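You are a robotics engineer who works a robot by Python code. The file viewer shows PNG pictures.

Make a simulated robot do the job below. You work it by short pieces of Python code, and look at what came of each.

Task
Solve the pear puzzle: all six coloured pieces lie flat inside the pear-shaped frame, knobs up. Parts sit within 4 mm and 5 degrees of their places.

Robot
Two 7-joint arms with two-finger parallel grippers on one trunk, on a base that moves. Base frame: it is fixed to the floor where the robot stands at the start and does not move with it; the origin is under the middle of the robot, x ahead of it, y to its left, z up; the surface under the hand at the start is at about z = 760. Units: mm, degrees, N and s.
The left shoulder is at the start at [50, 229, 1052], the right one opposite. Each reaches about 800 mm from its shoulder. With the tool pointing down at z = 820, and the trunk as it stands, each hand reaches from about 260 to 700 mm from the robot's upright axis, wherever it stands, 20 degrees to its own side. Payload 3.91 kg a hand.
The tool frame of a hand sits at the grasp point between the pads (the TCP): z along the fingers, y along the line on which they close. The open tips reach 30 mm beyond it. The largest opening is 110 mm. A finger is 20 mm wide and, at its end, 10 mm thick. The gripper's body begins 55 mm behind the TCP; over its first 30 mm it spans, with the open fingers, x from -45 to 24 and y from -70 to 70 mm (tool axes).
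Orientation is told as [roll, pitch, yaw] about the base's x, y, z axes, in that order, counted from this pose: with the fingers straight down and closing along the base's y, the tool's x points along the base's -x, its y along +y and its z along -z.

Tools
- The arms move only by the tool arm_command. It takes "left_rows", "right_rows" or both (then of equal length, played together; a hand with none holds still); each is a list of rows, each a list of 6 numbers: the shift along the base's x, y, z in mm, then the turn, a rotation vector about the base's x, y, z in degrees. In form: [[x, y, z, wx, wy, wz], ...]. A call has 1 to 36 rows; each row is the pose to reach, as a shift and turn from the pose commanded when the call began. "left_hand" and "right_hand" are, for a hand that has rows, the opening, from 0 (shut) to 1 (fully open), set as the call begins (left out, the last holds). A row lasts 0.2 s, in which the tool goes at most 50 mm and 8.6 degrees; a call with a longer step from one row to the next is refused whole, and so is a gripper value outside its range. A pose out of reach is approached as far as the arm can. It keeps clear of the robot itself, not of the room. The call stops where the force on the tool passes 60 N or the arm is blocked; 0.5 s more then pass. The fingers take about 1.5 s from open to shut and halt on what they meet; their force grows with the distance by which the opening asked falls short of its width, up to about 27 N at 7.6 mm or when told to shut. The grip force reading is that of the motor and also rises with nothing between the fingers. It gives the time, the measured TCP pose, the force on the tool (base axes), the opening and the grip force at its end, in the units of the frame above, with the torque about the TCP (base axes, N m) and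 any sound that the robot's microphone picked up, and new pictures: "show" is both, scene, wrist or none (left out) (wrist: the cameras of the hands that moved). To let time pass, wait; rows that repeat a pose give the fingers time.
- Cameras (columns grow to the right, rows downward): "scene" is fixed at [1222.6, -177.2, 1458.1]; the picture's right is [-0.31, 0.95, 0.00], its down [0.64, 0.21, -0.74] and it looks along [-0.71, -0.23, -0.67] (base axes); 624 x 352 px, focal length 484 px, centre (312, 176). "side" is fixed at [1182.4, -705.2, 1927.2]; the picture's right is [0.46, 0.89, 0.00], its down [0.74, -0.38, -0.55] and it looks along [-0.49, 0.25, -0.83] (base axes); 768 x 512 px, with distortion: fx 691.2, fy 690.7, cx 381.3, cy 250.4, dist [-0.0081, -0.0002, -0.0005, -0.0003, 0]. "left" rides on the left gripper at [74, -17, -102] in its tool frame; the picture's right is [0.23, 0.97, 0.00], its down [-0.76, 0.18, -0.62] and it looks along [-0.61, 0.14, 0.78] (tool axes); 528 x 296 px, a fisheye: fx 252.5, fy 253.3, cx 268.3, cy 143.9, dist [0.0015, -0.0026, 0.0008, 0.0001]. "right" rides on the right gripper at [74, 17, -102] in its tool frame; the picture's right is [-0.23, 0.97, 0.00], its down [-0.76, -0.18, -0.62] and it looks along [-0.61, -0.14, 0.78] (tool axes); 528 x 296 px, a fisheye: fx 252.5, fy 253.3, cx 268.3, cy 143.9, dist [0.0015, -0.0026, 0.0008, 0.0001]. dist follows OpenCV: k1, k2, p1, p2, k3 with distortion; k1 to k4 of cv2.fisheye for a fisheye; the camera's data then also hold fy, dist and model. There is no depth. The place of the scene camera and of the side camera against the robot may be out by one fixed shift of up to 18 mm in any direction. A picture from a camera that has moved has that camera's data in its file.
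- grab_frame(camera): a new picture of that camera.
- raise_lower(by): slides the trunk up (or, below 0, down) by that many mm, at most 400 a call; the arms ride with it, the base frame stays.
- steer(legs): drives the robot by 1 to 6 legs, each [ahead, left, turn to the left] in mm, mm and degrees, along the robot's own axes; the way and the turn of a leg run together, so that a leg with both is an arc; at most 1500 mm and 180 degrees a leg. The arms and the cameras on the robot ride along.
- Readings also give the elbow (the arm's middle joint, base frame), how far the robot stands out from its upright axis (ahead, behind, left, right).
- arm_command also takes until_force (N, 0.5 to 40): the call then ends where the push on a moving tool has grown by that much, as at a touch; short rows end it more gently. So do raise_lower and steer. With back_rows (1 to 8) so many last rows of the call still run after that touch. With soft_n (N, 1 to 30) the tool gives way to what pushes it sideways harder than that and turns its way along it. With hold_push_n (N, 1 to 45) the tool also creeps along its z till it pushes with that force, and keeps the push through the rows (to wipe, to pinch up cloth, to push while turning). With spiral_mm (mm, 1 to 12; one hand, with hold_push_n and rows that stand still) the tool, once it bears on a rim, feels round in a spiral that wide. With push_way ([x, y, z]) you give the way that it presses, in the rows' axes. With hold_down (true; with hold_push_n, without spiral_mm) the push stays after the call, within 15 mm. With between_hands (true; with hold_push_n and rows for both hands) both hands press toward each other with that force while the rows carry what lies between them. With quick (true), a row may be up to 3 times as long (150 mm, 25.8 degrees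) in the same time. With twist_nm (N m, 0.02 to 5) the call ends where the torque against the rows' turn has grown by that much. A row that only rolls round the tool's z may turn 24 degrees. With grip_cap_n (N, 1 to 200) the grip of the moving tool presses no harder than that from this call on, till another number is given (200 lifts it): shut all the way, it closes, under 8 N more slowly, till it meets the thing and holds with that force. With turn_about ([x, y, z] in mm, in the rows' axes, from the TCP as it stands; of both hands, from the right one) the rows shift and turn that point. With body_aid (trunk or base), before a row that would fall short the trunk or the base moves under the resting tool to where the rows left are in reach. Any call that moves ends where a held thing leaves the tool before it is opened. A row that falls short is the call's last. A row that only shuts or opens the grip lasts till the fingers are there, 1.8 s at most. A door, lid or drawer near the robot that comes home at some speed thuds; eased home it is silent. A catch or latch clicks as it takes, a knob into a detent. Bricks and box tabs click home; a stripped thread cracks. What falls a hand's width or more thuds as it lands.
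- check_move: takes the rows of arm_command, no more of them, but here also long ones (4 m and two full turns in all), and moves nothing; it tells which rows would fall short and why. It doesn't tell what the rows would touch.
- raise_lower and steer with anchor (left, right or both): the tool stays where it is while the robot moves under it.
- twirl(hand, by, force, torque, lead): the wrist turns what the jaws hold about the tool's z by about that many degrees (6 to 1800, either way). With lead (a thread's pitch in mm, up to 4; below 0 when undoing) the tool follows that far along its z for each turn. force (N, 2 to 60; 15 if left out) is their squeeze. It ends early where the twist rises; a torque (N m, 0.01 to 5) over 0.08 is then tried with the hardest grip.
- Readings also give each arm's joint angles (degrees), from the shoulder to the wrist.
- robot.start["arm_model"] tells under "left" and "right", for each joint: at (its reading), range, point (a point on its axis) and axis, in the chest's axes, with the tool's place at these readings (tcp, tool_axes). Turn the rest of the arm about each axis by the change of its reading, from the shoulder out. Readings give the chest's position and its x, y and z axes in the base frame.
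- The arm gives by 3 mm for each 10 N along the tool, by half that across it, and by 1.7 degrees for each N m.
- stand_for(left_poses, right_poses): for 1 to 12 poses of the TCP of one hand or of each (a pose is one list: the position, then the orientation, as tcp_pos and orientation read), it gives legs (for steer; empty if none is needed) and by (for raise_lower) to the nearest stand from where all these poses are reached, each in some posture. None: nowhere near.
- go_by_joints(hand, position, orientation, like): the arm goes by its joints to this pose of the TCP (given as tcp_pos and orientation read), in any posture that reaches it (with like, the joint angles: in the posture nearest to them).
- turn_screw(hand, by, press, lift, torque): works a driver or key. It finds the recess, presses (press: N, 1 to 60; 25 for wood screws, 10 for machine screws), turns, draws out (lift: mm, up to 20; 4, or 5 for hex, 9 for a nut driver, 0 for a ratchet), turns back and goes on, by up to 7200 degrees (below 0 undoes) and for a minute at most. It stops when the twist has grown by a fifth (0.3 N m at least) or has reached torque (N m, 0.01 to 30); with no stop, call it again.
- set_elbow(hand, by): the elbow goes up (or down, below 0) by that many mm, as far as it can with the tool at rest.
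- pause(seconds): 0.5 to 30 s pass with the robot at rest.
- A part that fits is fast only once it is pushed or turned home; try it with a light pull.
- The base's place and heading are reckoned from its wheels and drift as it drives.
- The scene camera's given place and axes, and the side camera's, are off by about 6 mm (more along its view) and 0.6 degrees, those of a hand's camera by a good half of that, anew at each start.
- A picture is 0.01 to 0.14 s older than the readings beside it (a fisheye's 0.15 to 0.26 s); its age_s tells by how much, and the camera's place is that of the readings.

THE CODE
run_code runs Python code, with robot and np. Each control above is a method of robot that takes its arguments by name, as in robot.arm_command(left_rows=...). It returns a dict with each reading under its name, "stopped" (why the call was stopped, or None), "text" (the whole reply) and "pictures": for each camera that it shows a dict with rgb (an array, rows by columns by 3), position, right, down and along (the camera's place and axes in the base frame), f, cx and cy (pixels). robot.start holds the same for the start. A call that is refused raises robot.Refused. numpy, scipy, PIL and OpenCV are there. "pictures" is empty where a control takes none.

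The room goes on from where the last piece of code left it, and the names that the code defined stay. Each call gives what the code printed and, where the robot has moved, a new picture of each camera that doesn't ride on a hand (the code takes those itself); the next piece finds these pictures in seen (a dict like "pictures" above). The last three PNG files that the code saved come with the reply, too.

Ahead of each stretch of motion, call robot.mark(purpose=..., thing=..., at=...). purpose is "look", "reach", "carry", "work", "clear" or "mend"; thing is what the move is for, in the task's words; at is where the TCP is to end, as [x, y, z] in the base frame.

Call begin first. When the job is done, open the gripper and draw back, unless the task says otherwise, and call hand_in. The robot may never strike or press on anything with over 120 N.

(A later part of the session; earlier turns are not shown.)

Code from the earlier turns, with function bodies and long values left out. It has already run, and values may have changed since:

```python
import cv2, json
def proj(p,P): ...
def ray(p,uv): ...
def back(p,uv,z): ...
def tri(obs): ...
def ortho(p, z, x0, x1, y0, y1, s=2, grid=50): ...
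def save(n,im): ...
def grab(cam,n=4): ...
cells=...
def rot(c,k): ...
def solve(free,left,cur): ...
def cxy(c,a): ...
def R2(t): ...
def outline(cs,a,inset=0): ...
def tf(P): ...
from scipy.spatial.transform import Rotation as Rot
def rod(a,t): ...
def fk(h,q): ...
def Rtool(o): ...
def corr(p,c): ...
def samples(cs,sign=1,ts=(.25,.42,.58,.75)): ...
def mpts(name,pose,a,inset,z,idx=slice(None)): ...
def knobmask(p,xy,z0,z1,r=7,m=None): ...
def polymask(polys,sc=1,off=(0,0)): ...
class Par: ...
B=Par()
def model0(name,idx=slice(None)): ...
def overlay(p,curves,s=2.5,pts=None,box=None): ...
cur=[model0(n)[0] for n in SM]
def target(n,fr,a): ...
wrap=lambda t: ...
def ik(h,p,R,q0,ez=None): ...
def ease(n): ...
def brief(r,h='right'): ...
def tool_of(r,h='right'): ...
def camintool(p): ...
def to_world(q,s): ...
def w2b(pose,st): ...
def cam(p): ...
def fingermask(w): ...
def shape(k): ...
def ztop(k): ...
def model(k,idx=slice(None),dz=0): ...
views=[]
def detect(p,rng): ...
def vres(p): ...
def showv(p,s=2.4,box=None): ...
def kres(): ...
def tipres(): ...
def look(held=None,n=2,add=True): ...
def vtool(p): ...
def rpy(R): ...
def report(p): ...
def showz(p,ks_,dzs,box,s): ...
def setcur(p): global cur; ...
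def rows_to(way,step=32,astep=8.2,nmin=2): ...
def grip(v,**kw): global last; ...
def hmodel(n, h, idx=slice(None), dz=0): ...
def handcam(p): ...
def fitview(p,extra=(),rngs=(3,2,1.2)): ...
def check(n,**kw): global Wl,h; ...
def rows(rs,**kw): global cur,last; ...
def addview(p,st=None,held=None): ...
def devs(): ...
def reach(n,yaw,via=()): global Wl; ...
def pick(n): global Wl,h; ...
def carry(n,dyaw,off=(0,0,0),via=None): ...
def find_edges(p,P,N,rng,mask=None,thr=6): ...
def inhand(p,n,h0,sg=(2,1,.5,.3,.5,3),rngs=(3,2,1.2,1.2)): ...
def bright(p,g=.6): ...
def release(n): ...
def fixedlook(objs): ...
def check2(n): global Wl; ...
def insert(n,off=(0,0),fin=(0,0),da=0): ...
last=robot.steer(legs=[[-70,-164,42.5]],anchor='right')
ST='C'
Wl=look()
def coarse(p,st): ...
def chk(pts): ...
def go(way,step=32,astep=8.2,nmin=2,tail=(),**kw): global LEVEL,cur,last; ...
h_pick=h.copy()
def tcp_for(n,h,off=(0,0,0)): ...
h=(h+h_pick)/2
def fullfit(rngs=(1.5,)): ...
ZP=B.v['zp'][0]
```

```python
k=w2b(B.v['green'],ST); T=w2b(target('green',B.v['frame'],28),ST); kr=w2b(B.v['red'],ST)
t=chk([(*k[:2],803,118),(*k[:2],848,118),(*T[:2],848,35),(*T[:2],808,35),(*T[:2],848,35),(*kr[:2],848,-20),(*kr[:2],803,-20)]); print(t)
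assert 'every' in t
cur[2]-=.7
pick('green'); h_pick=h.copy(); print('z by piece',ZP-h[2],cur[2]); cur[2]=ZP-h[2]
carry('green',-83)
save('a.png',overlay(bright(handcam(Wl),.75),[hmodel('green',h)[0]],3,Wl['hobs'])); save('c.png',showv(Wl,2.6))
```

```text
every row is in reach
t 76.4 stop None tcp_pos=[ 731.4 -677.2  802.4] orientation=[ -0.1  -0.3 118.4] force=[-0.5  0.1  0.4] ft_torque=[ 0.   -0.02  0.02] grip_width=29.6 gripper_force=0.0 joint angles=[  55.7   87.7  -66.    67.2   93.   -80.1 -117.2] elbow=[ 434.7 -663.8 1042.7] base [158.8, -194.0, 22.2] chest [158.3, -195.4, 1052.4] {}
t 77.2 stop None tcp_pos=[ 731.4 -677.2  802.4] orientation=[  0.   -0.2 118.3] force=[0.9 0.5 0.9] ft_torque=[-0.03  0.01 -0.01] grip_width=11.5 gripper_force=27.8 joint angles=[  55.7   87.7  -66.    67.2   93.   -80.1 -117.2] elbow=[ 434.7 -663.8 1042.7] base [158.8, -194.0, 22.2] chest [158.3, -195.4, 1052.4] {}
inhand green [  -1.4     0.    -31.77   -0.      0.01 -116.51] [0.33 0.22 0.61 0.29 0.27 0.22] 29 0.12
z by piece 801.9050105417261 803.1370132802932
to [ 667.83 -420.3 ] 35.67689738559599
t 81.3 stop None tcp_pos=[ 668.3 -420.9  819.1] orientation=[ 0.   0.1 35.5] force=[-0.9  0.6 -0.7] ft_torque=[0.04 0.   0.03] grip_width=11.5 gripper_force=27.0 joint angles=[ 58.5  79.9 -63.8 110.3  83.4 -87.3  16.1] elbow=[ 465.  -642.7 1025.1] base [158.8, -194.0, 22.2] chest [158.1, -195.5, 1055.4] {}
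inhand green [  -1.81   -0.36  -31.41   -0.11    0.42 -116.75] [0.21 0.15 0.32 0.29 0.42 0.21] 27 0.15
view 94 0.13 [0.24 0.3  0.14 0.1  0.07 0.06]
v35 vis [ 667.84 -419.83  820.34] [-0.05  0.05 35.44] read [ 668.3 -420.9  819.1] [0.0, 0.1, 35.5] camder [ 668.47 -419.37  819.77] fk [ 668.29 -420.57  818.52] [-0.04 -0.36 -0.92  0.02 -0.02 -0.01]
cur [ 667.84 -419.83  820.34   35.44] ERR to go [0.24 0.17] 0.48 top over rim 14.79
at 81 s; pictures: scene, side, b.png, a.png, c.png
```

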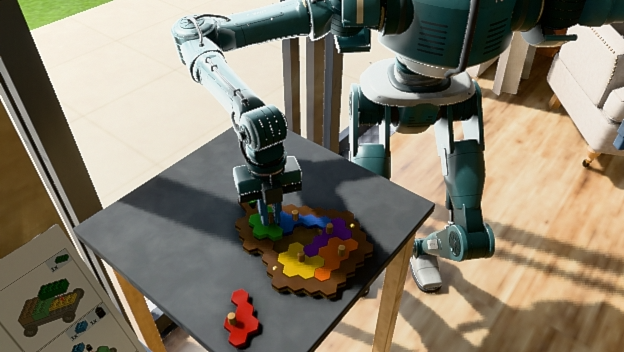

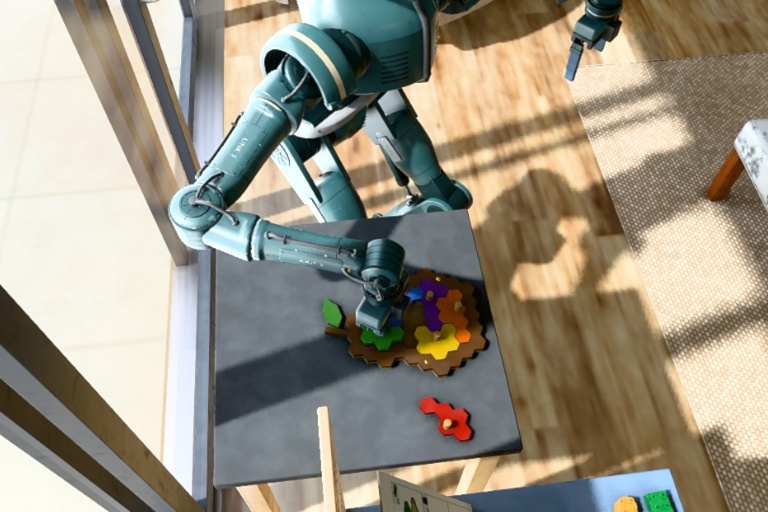

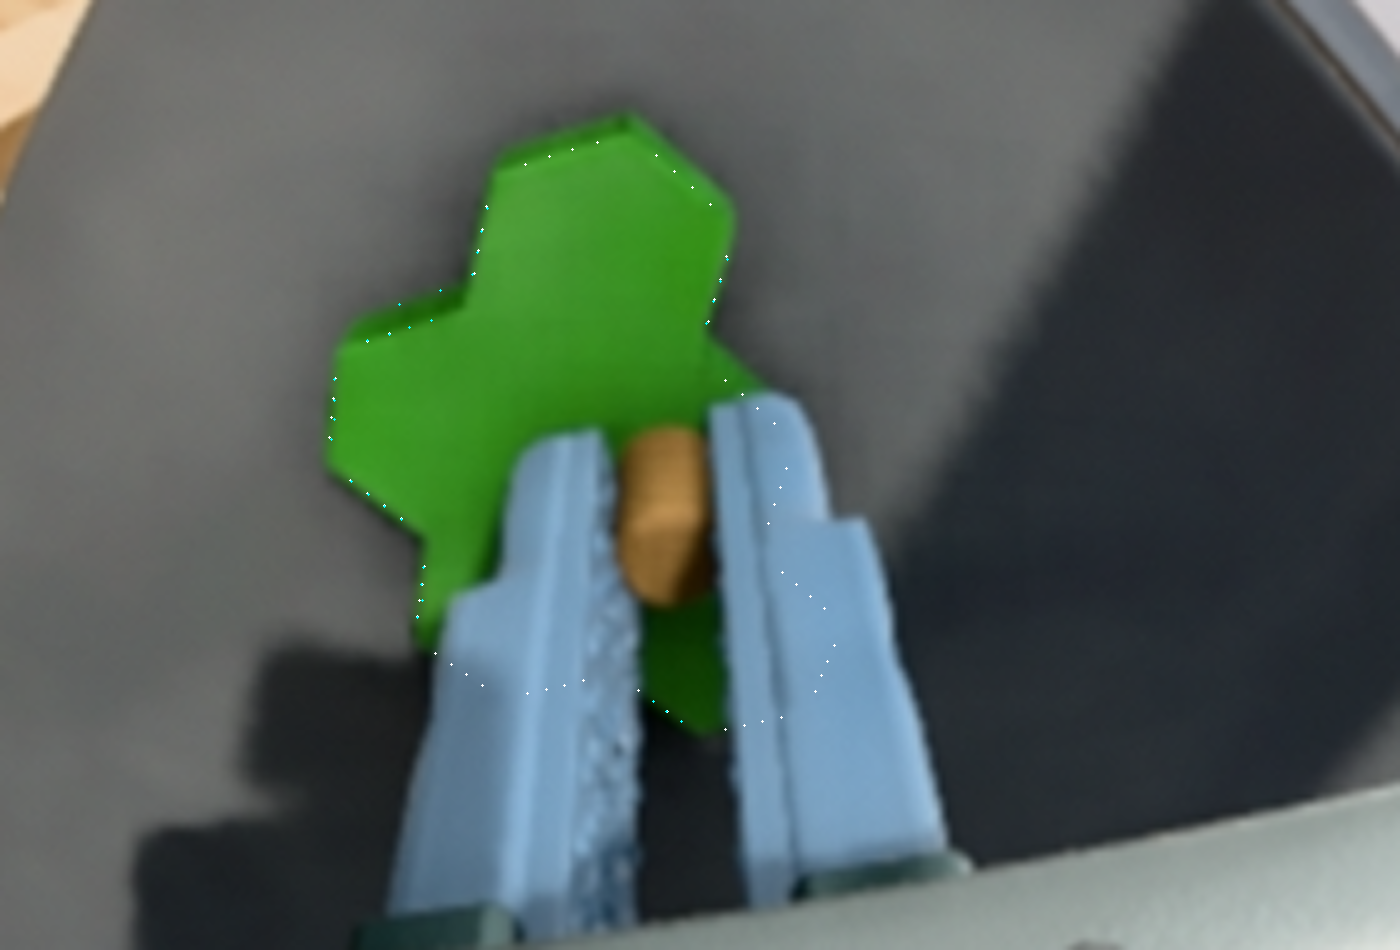

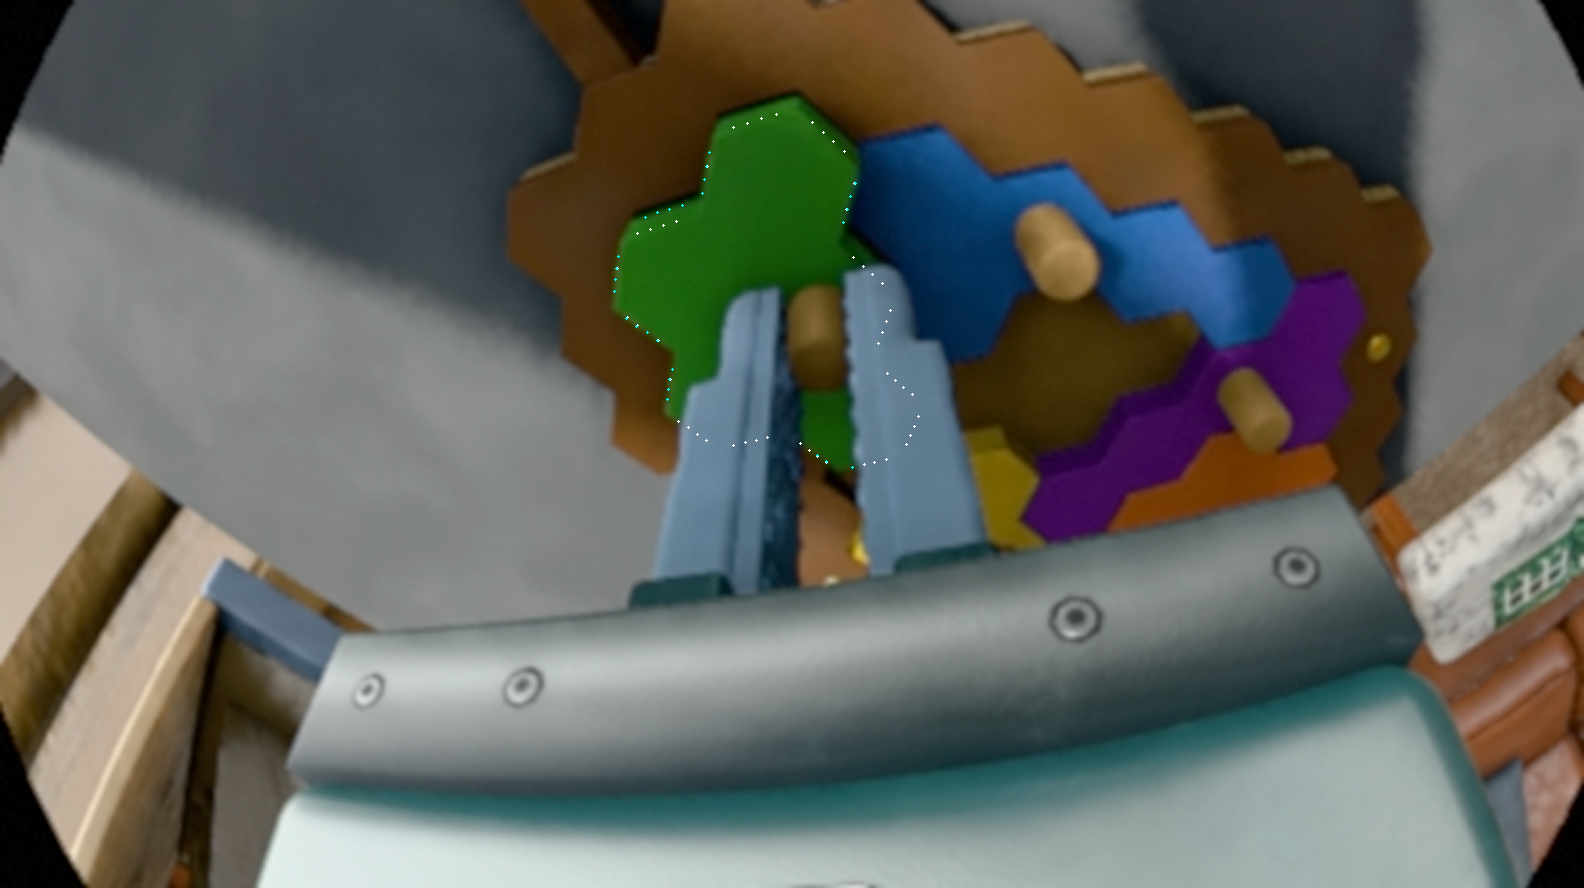

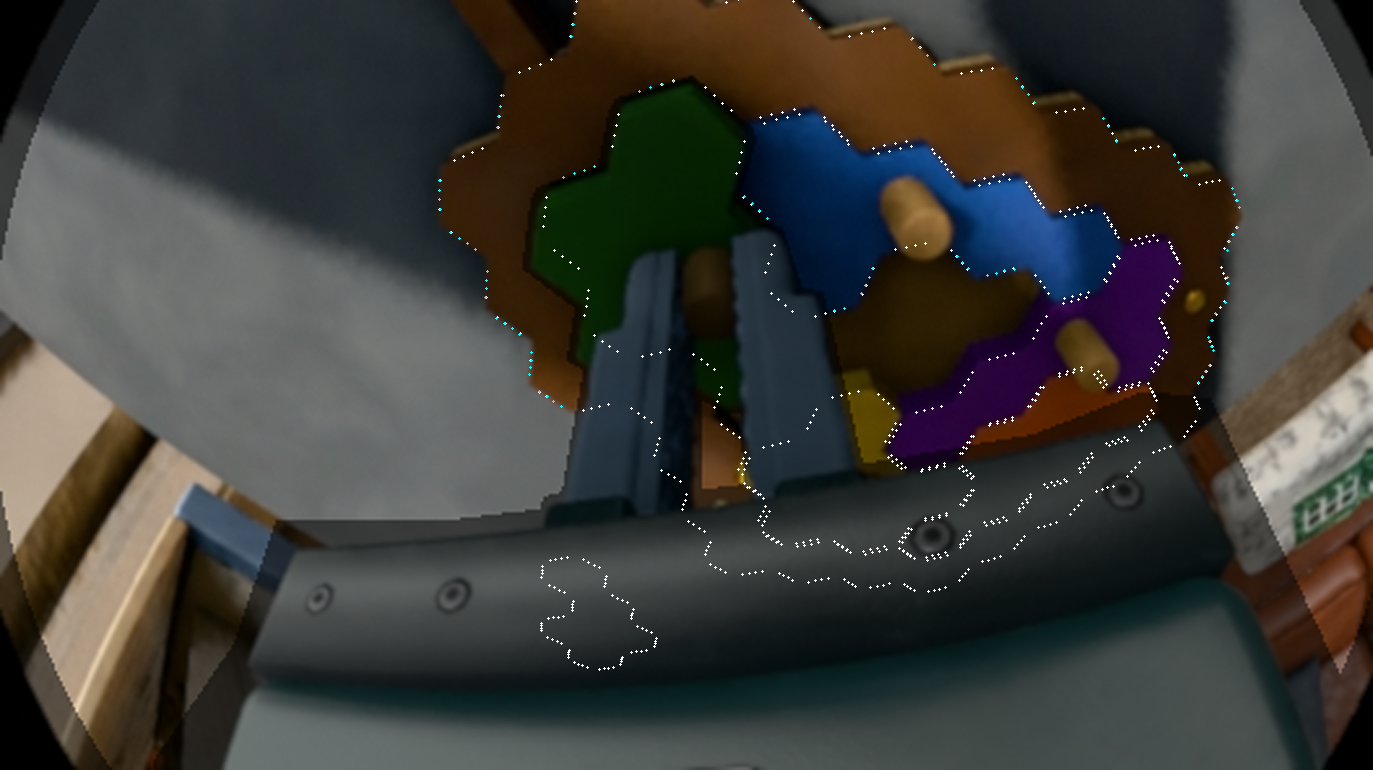

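```python
h=(h+h_pick)/2
r=insert('green',R2(110)[:,0]*.35,R2(-75)[:,0]*.1)
```

```text
corr [ 0.19 -0.1 ] 0.3582706645008784 depth 12.474304723064584
t 83.3 stop None tcp_pos=[ 669.7 -420.6  806.9] orientation=[ 0.   0.  35.9] force=[-0.9 -1.   0.7] ft_torque=[ 0.04 -0.03 -0.01] grip_width=11.5 gripper_force=26.7 joint angles=[ 57.2  79.6 -64.5 109.8  82.4 -85.5  15.6] elbow=[ 465.7 -640.3 1021.6] base [158.8, -194.0, 22.2] chest [158.1, -195.5, 1055.4] {}
inhand green [  -1.64   -0.32  -31.5    -0.11    0.33 -116.53] [0.17 0.12 0.26 0.28 0.4  0.19] 27 0.15
view 85 0.17 [0.22 0.31 0.13 0.1  0.06 0.06]
v36 vis [ 668.11 -420.02  808.39] [-0.15  0.09 35.93] read [ 669.7 -420.6  806.9] [0.0, 0.0, 35.9] camder [ 668.21 -419.98  808.  ] fk [ 668.71 -420.86  806.34] [ 0.25  0.28 -0.37  0.04 -0.13 -0.13]
cur [ 668.11 -420.02  808.39   35.93] ERR to go [-0.13  0.06] -0.13 over seat 0.52
at 83 s; pictures: scene, side, a.png
```

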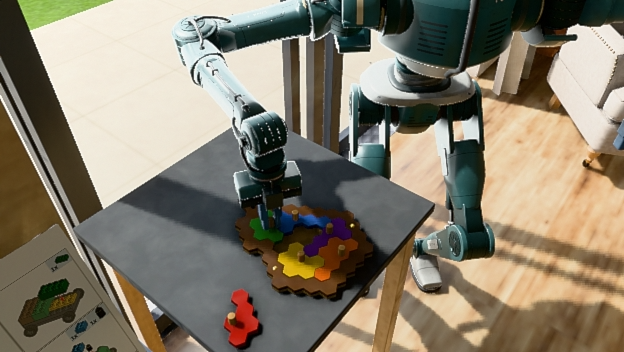

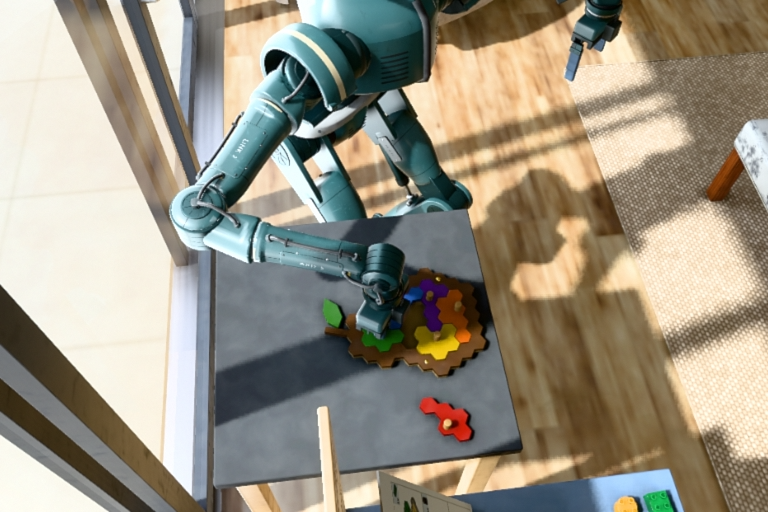

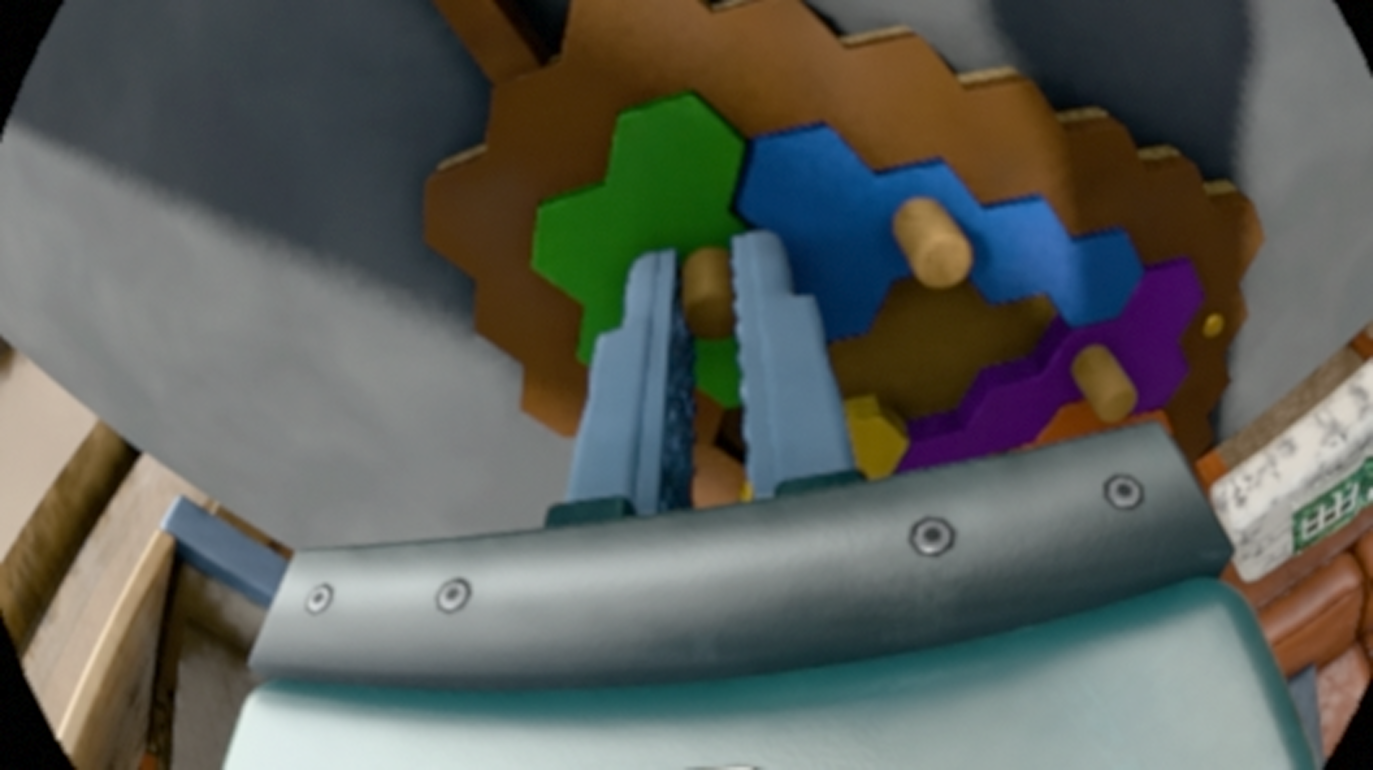

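```python
release('green'); cur[2]-=.6; reach('red',-35)
ps=fixedlook(['orange_in','purple_in','blue_in','yellow_in','green_in']); views.pop(); views.pop()
```

```text
t 84.1 stop None tcp_pos=[ 669.7 -420.9  806.4] orientation=[ 0.   0.  35.9] force=[-0.2  0.7  0.6] ft_torque=[ 0.    0.   -0.01] grip_width=29.4 gripper_force=0.0 joint angles=[ 57.1  79.6 -64.5 109.8  82.4 -85.4  15.5] elbow=[ 465.7 -640.3 1021.6] base [158.8, -194.0, 22.2] chest [158.1, -195.5, 1055.4] {}
t 87.8 stop None tcp_pos=[ 876.4 -408.   825.6] orientation=[  0.1   0.  -35.1] force=[-0.7 -0.6 -0.7] ft_torque=[ 0.03 -0.02  0.03] grip_width=29.4 gripper_force=0.1 joint angles=[ 77.1  42.5 -65.3  40.3  71.8 -92.8  52.9] elbow=[ 585.5 -479.8 1005.6] base [158.8, -194.0, 22.2] chest [157.6, -195.0, 1052.0] {}
view 41 0.15 [0.34 0.34 0.41 0.11 0.11 0.06]
v37 vis [ 875.88 -406.95  826.14] [ -0.     0.   -35.16] read [ 876.4 -408.   825.6] [0.1, 0.0, -35.1] camder [ 876.87 -407.11  825.07] fk [ 875.73 -406.98  824.88] [-0.37  0.01 -1.33 -0.   -0.03  0.08]
[ 875.88 -406.95  826.14  -35.16] [ 875.96 -405.61   40.95]
at 88 s; pictures: scene, side, a.png
```

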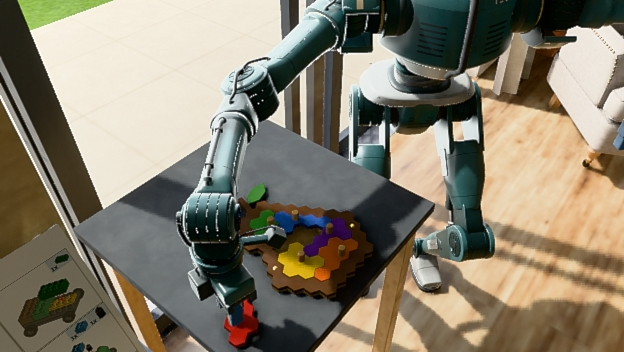

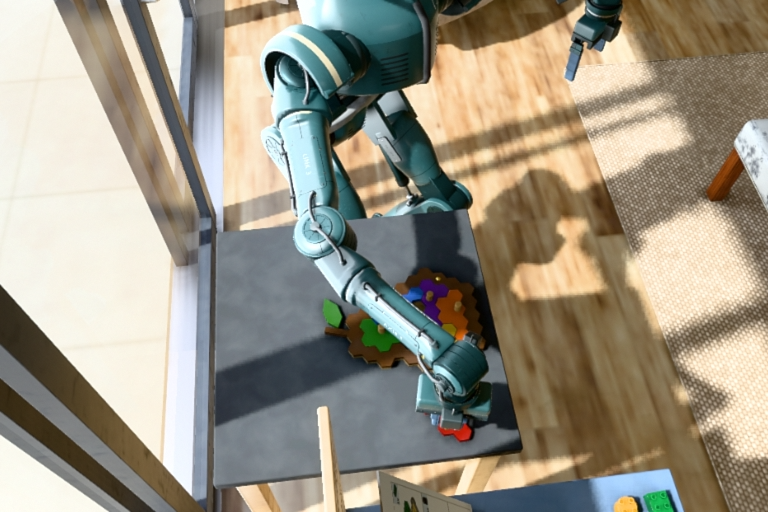

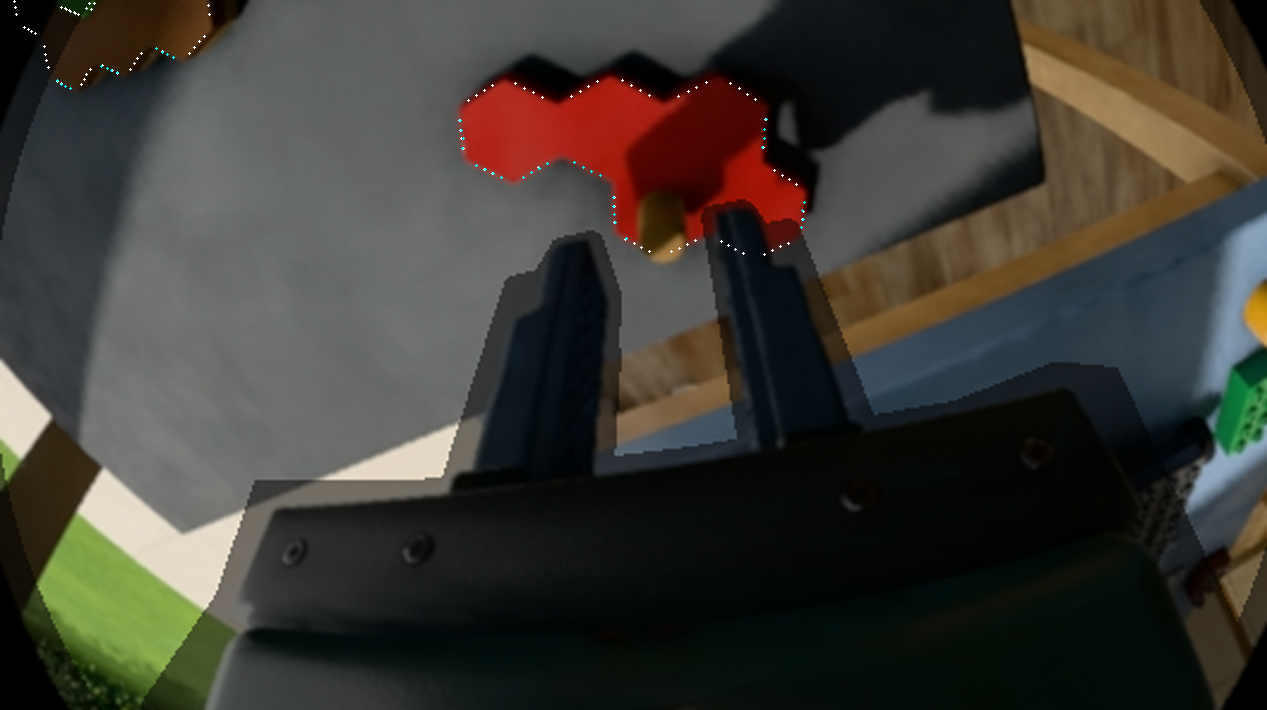

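```python
fullfit(); devs(); ZP=B.v['zp'][0]; print(ZP,B.v['dzi'],B.v['right'],B.v['C'],setcur(Wl),w2b(B.v['red'],ST))
```

```text
orange dev [-0.14  0.29  0.06] [0.49 0.51 0.19]
purple dev [-0.2   0.21  0.41] [0.47 0.5  0.29]
blue dev [-0.48  0.51  0.07] [0.47 0.48 0.16]
green dev [ 0.04 -0.01  0.  ] [1. 1. 1.]
yellow dev [-0.03  0.41  0.18] [0.56 0.57 0.7 ]
770.1188781110517 [6.15] [-2.22 -1.66  0.35 -0.17 -0.41 -0.05] [ 1.15 -4.96  0.01] [ 876.15 -406.96  826.06  -35.14] [ 876.18 -405.64   40.91]
at 88 s; pictures: none, as the robot has not moved
```

```python
cur[2]-=.7
pick('red'); h_pick=h.copy(); print('z by piece',ZP-h[2],cur[2]); cur[2]=ZP-h[2]
carry('red',118)
save('a.png',overlay(bright(handcam(Wl),.75),[hmodel('red',h)[0]],3,Wl['hobs'])); save('c.png',showv(Wl,2.6))
```

```text
t 89.1 stop None tcp_pos=[ 876.4 -405.4  802.7] orientation=[  0.1   0.1 -35.1] force=[ 0.4  0.1 -0.1] ft_torque=[0.   0.02 0.02] grip_width=29.4 gripper_force=0.1 joint angles=[ 75.   41.5 -65.1  38.7  71.5 -90.4  52.2] elbow=[ 583.  -473.6  995.6] base [158.8, -194.0, 22.2] chest [157.6, -195.0, 1052.0] {}
t 90.0 stop None tcp_pos=[ 876.4 -405.3  802.6] orientation=[  0.1   0.1 -35.1] force=[ 0.  -0.3  0.2] ft_torque=[-0.07 -0.03 -0.02] grip_width=11.4 gripper_force=27.0 joint angles=[ 75.   41.5 -65.1  38.6  71.5 -90.4  52.2] elbow=[ 585.3 -475.   997.5] base [158.8, -194.0, 22.2] chest [157.6, -195.0, 1052.0] {}
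inhand red [ -0.36  -0.21 -33.4    0.14   0.07  75.96] [0.14 0.12 0.25 0.25 0.25 0.19] 41 0.09
z by piece 803.5156277438308 803.1188781110517
to [ 679.69 -347.74] 83.20716981657978
t 95.2 stop None tcp_pos=[ 680.1 -346.9  820.2] orientation=[ 0.2 -0.1 83. ] force=[ 0.5 -0.3 -0.6] ft_torque=[0.03 0.03 0.04] grip_width=11.5 gripper_force=27.2 joint angles=[ 68.2  67.7 -71.4 107.3  81.9 -90.9 -22.6] elbow=[ 513.4 -599.6 1010. ] base [158.8, -194.0, 22.2] chest [157.6, -195.1, 1052.1] {}
inhand red [ -0.94  -0.06 -33.05   0.07   0.34  75.93] [0.14 0.13 0.23 0.28 0.44 0.21] 35 0.16
view 112 0.15 [0.26 0.25 0.1  0.08 0.07 0.05]
v38 vis [ 679.84 -346.08  821.3 ] [ 0.15  0.02 83.21] read [ 680.1 -346.9  820.2] [0.2, -0.1, 83.0] camder [ 680.16 -346.5   821.57] fk [ 679.52 -347.03  819.03] [ 0.3   0.28  0.4   0.04 -0.02  0.01]
cur [ 679.84 -346.08  821.3    83.21] ERR to go [ 0.11 -1.22] 0.02 top over rim 14.13
at 95 s; pictures: scene, side, b.png, a.png, c.png
```

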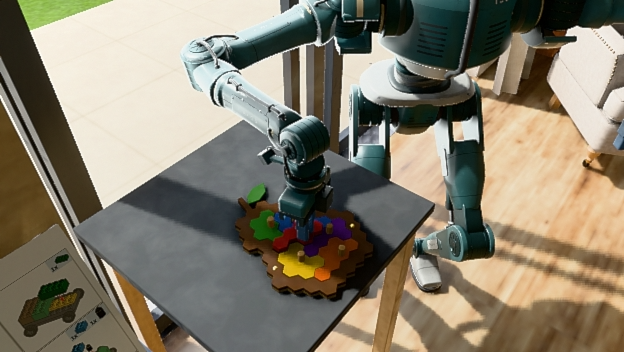

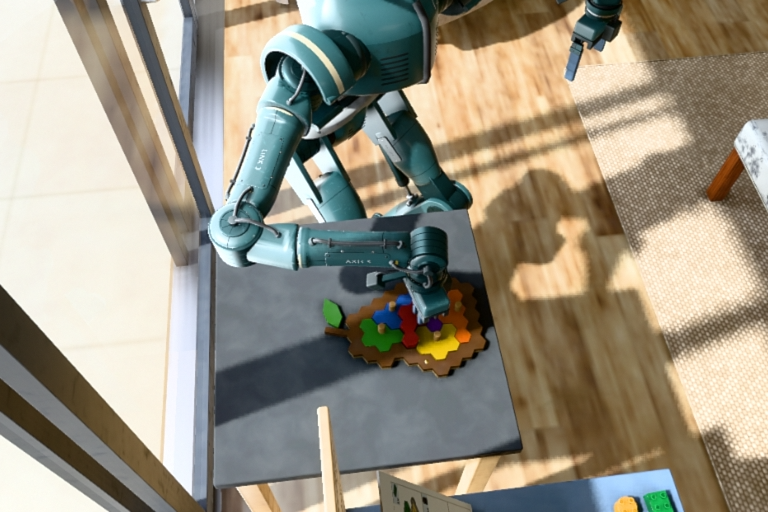

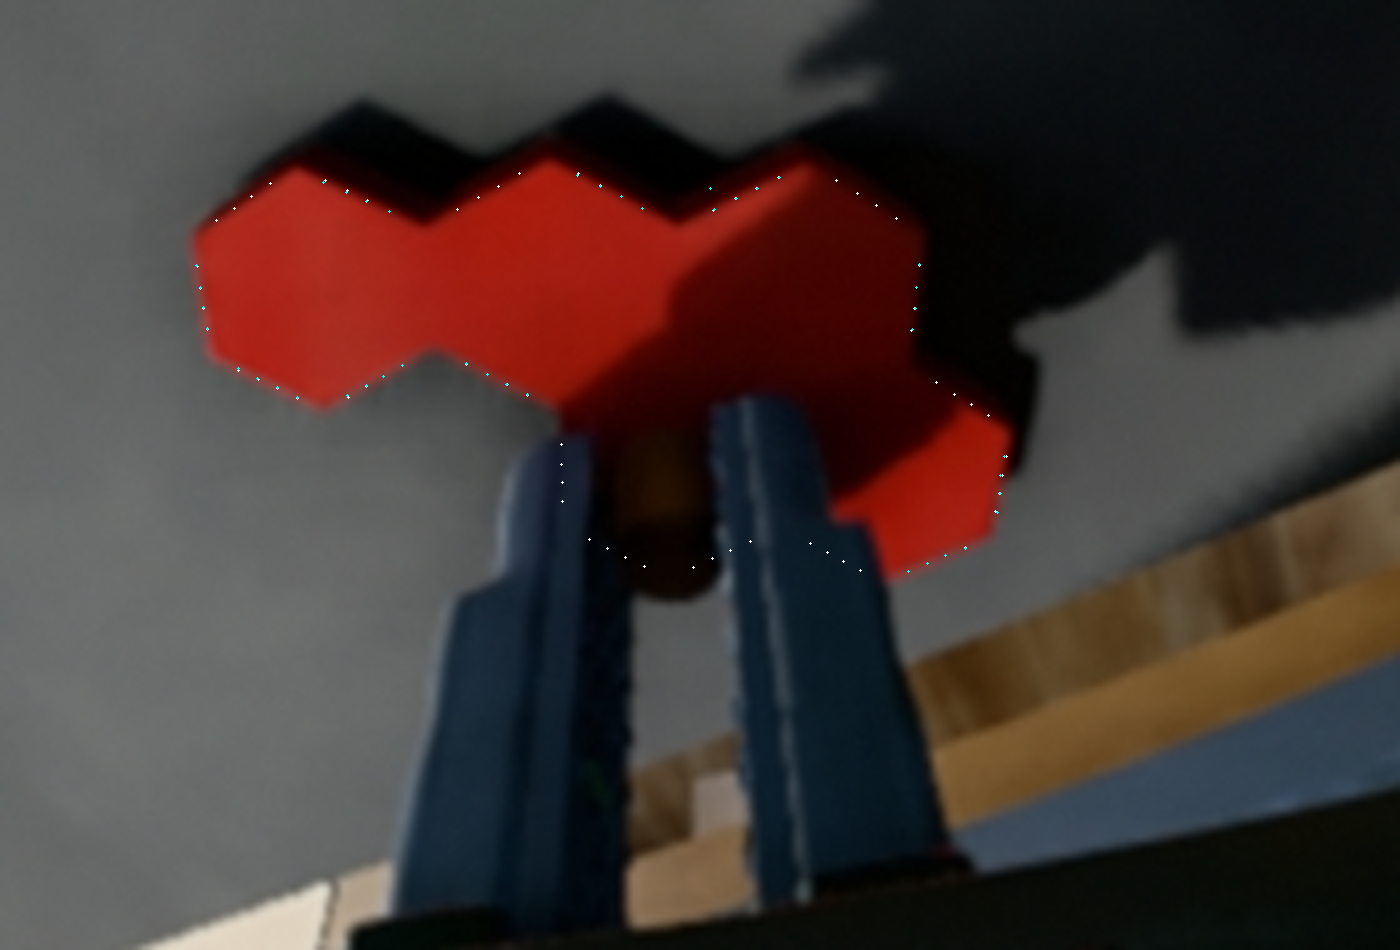

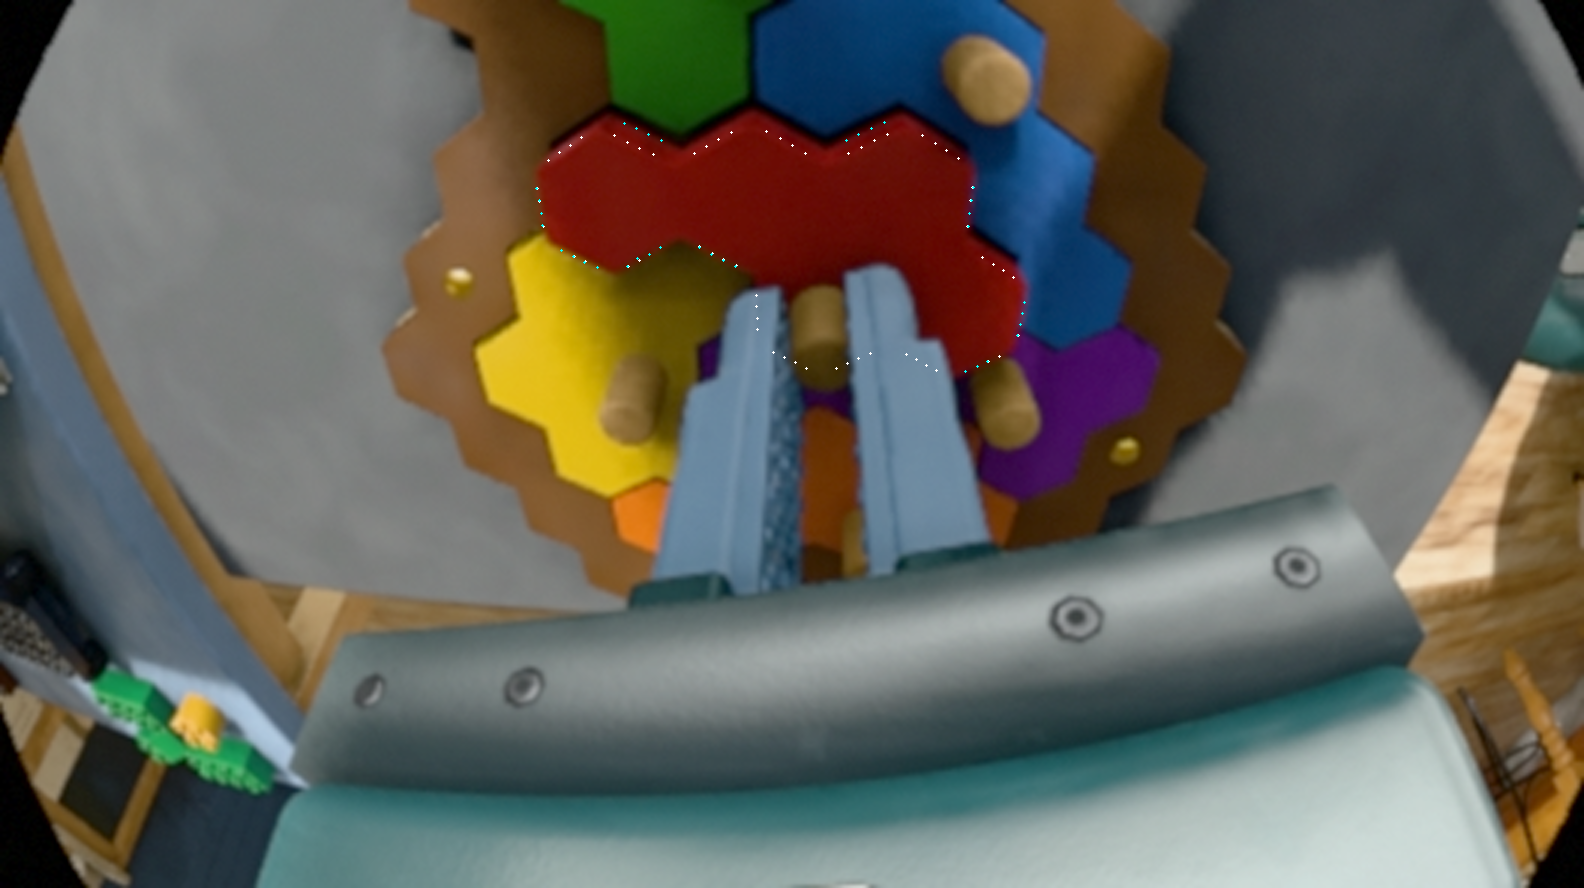

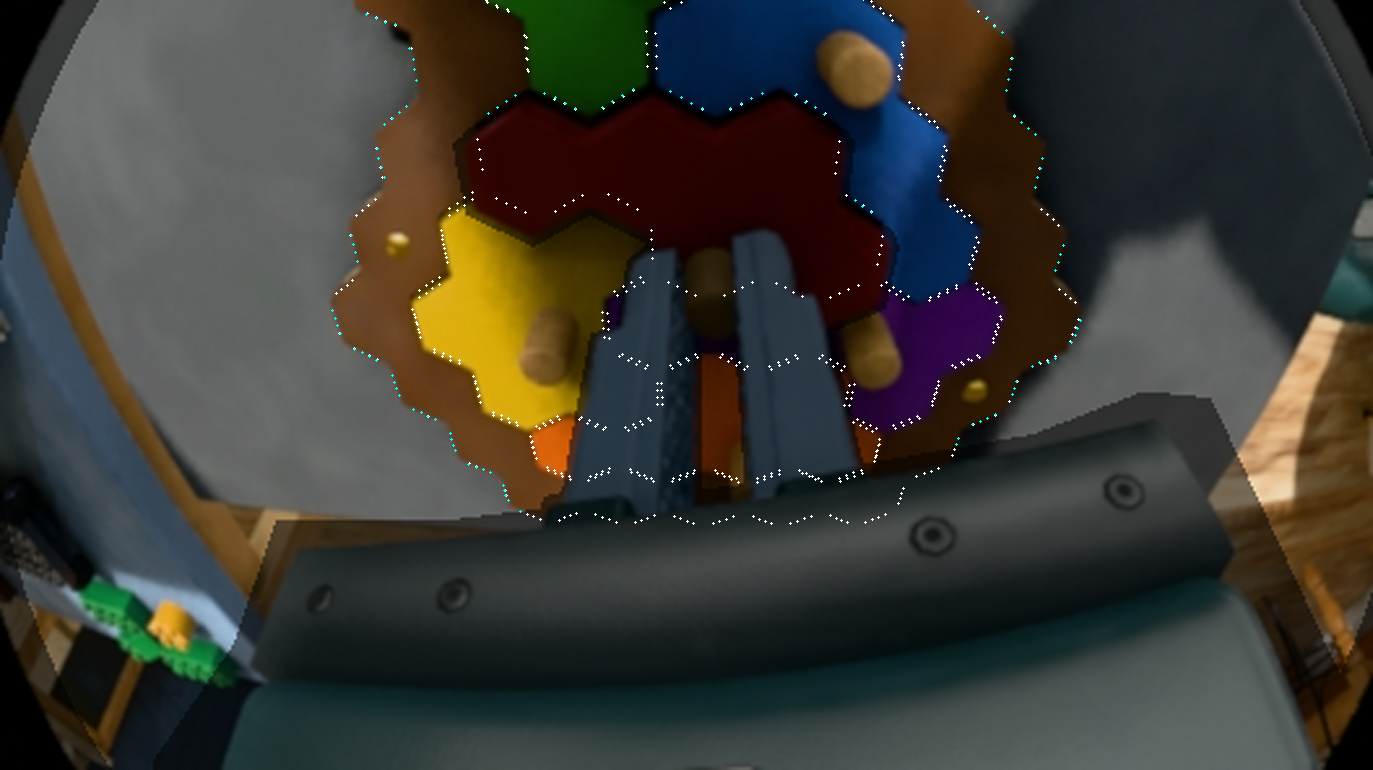

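```python
h=(h+h_pick)/2
r=insert('red',(-.3,.4),(-.25,.3))
```

```text
corr [ 0.01 -1.5 ] 0.00825514045016007 depth 11.804316077817727
t 97.2 stop None tcp_pos=[ 679.7 -348.6  807.5] orientation=[ 0.1  0.  83. ] force=[-0.4 -1.1  1.8] ft_torque=[-0.08  0.   -0.03] grip_width=11.5 gripper_force=27.1 joint angles=[ 67.   67.6 -71.9 107.   80.8 -89.4 -22.8] elbow=[ 516.1 -597.7 1005.8] base [158.8, -194.0, 22.2] chest [157.5, -195.0, 1052.2] {}
inhand red [ -0.84  -0.18 -33.17   0.22   0.49  75.82] [0.14 0.12 0.21 0.26 0.37 0.2 ] 34 0.17
view 76 0.11 [0.28 0.26 0.11 0.08 0.07 0.06]
v39 vis [ 679.73 -347.13  809.22] [ 0.05  0.04 83.18] read [ 679.7 -348.6  807.5] [0.1, 0.0, 83.0] camder [ 679.71 -347.1   809.77] fk [ 679.99 -347.44  808.33] [-0.15 -0.31  0.41  0.02 -0.08  0.09]
cur [ 679.73 -347.13  809.22   83.18] ERR to go [ 0.07 -0.38] 0.05 over seat -0.27
at 97 s; pictures: scene, side, a.png
```

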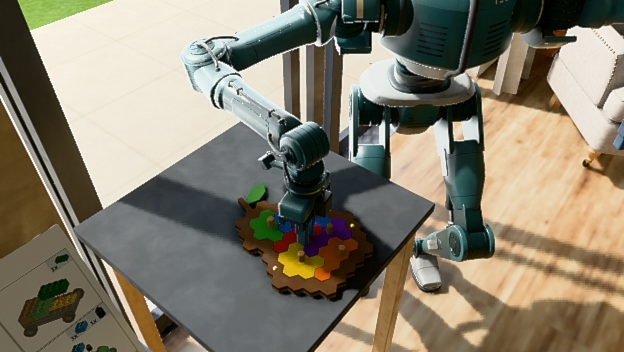

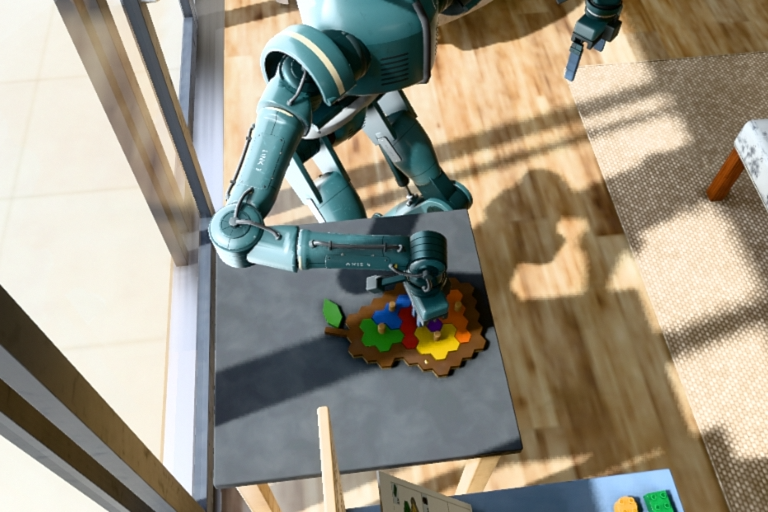

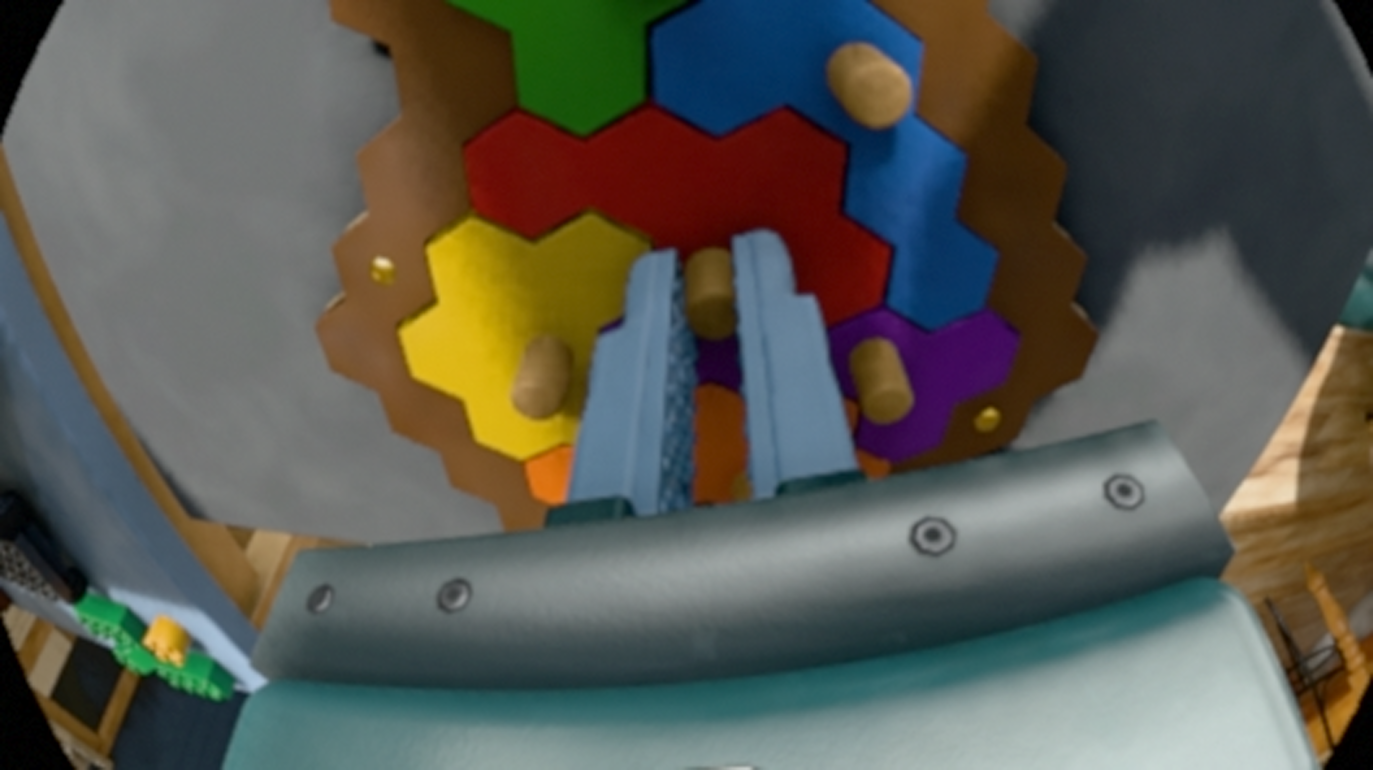

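```python
t=chk([(cur[0],cur[1],845,83),(625,-385,925,83)]); print(t); assert 'every' in t
release('red')
robot.mark(purpose='clear',thing='pear puzzle',at=[625,-385,925])
go([(cur[0],cur[1],845,cur[3])],nmin=3)
go([(625,-385,925,cur[3])],nmin=7,right_hand=1)
Wl=look(); B.sg[Wl['id']][:3]=2; fitview(Wl)
sdf=grab('side',3); scf=grab('scene',3)
fr=B.v['frame']; zt=ZP+B.v['dzi'][0]; ims=[]
for p in(Wl,sdf,scf):
    q=cam(p); q['rgb']=bright(p,.8)['rgb']; im=ortho(q,zt,570,810,-510,-220,2.4,grid=0)
    for n in cells:
        T=target(n,fr,28); V=outline(cells[n],28,0)@R2(T[2]).T+T[:2]
        for v in V: cv2.circle(im,(int((v[0]-570)*2.4),int((-220-v[1])*2.4)),1,(255,255,255),-1)
        K=back(q,proj(q,[*T[:2],zt+18]),zt)[0]; cv2.drawMarker(im,(int((K[0]-570)*2.4),int((-220-K[1])*2.4)),(0,0,0),0,7,1)
    ims.append(im)
save('a.png',np.hstack(ims)); save('b.png',cv2.resize(Wl['rgb'],None,fx=2.8,fy=2.8,interpolation=cv2.INTER_CUBIC))
```

```text
every row is in reach
t 98.0 stop None tcp_pos=[ 680.4 -348.6  806.5] orientation=[ 0.1  0.  83. ] force=[0.7 0.9 0.6] ft_torque=[0.04 0.01 0.03] grip_width=29.8 gripper_force=0.1 joint angles=[ 66.9  67.5 -71.9 107.   80.7 -89.3 -22.7] elbow=[ 512.1 -598.4 1005.4] base [158.8, -194.0, 22.2] chest [157.6, -195.0, 1052.1] {}
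t 99.1 stop None tcp_pos=[ 680.4 -349.1  844.4] orientation=[ 0.1  0.  83. ] force=[ 0.5  0.  -1.2] ft_torque=[ 0.05 -0.01  0.02] grip_width=29.8 gripper_force=0.0 joint angles=[ 70.1  68.  -69.4 107.9  83.7 -94.3 -22.5] elbow=[ 516.  -598.9 1012.4] base [158.8, -194.0, 22.2] chest [157.6, -195.0, 1052.1] {}
t 100.9 stop None tcp_pos=[ 625.2 -386.3  922.3] orientation=[-0.2 -0.1 83.1] force=[-0.4 -0.1 -0.2] ft_torque=[-0.02  0.03  0.02] grip_width=109.8 gripper_force=0.1 joint angles=[  75.7   79.   -62.1  120.3   94.5 -103.3  -19.7] elbow=[ 475.3 -637.4 1041.9] base [158.8, -194.0, 22.2] chest [157.7, -195.0, 1052.1] {}
view 118 0.16 [0.49 0.54 0.31 0.09 0.09 0.07]
v40 vis [ 624.09 -384.94  924.14] [-0.21 -0.03 83.18] read [ 625.2 -386.3  922.3] [-0.2, -0.1, 83.1] camder [ 623.64 -385.84  924.29] fk [ 624.39 -385.75  922.88] [-0.17  0.84  0.75 -0.07  0.01  0.04]
at 101 s; pictures: scene, side, a.png, b.png
```

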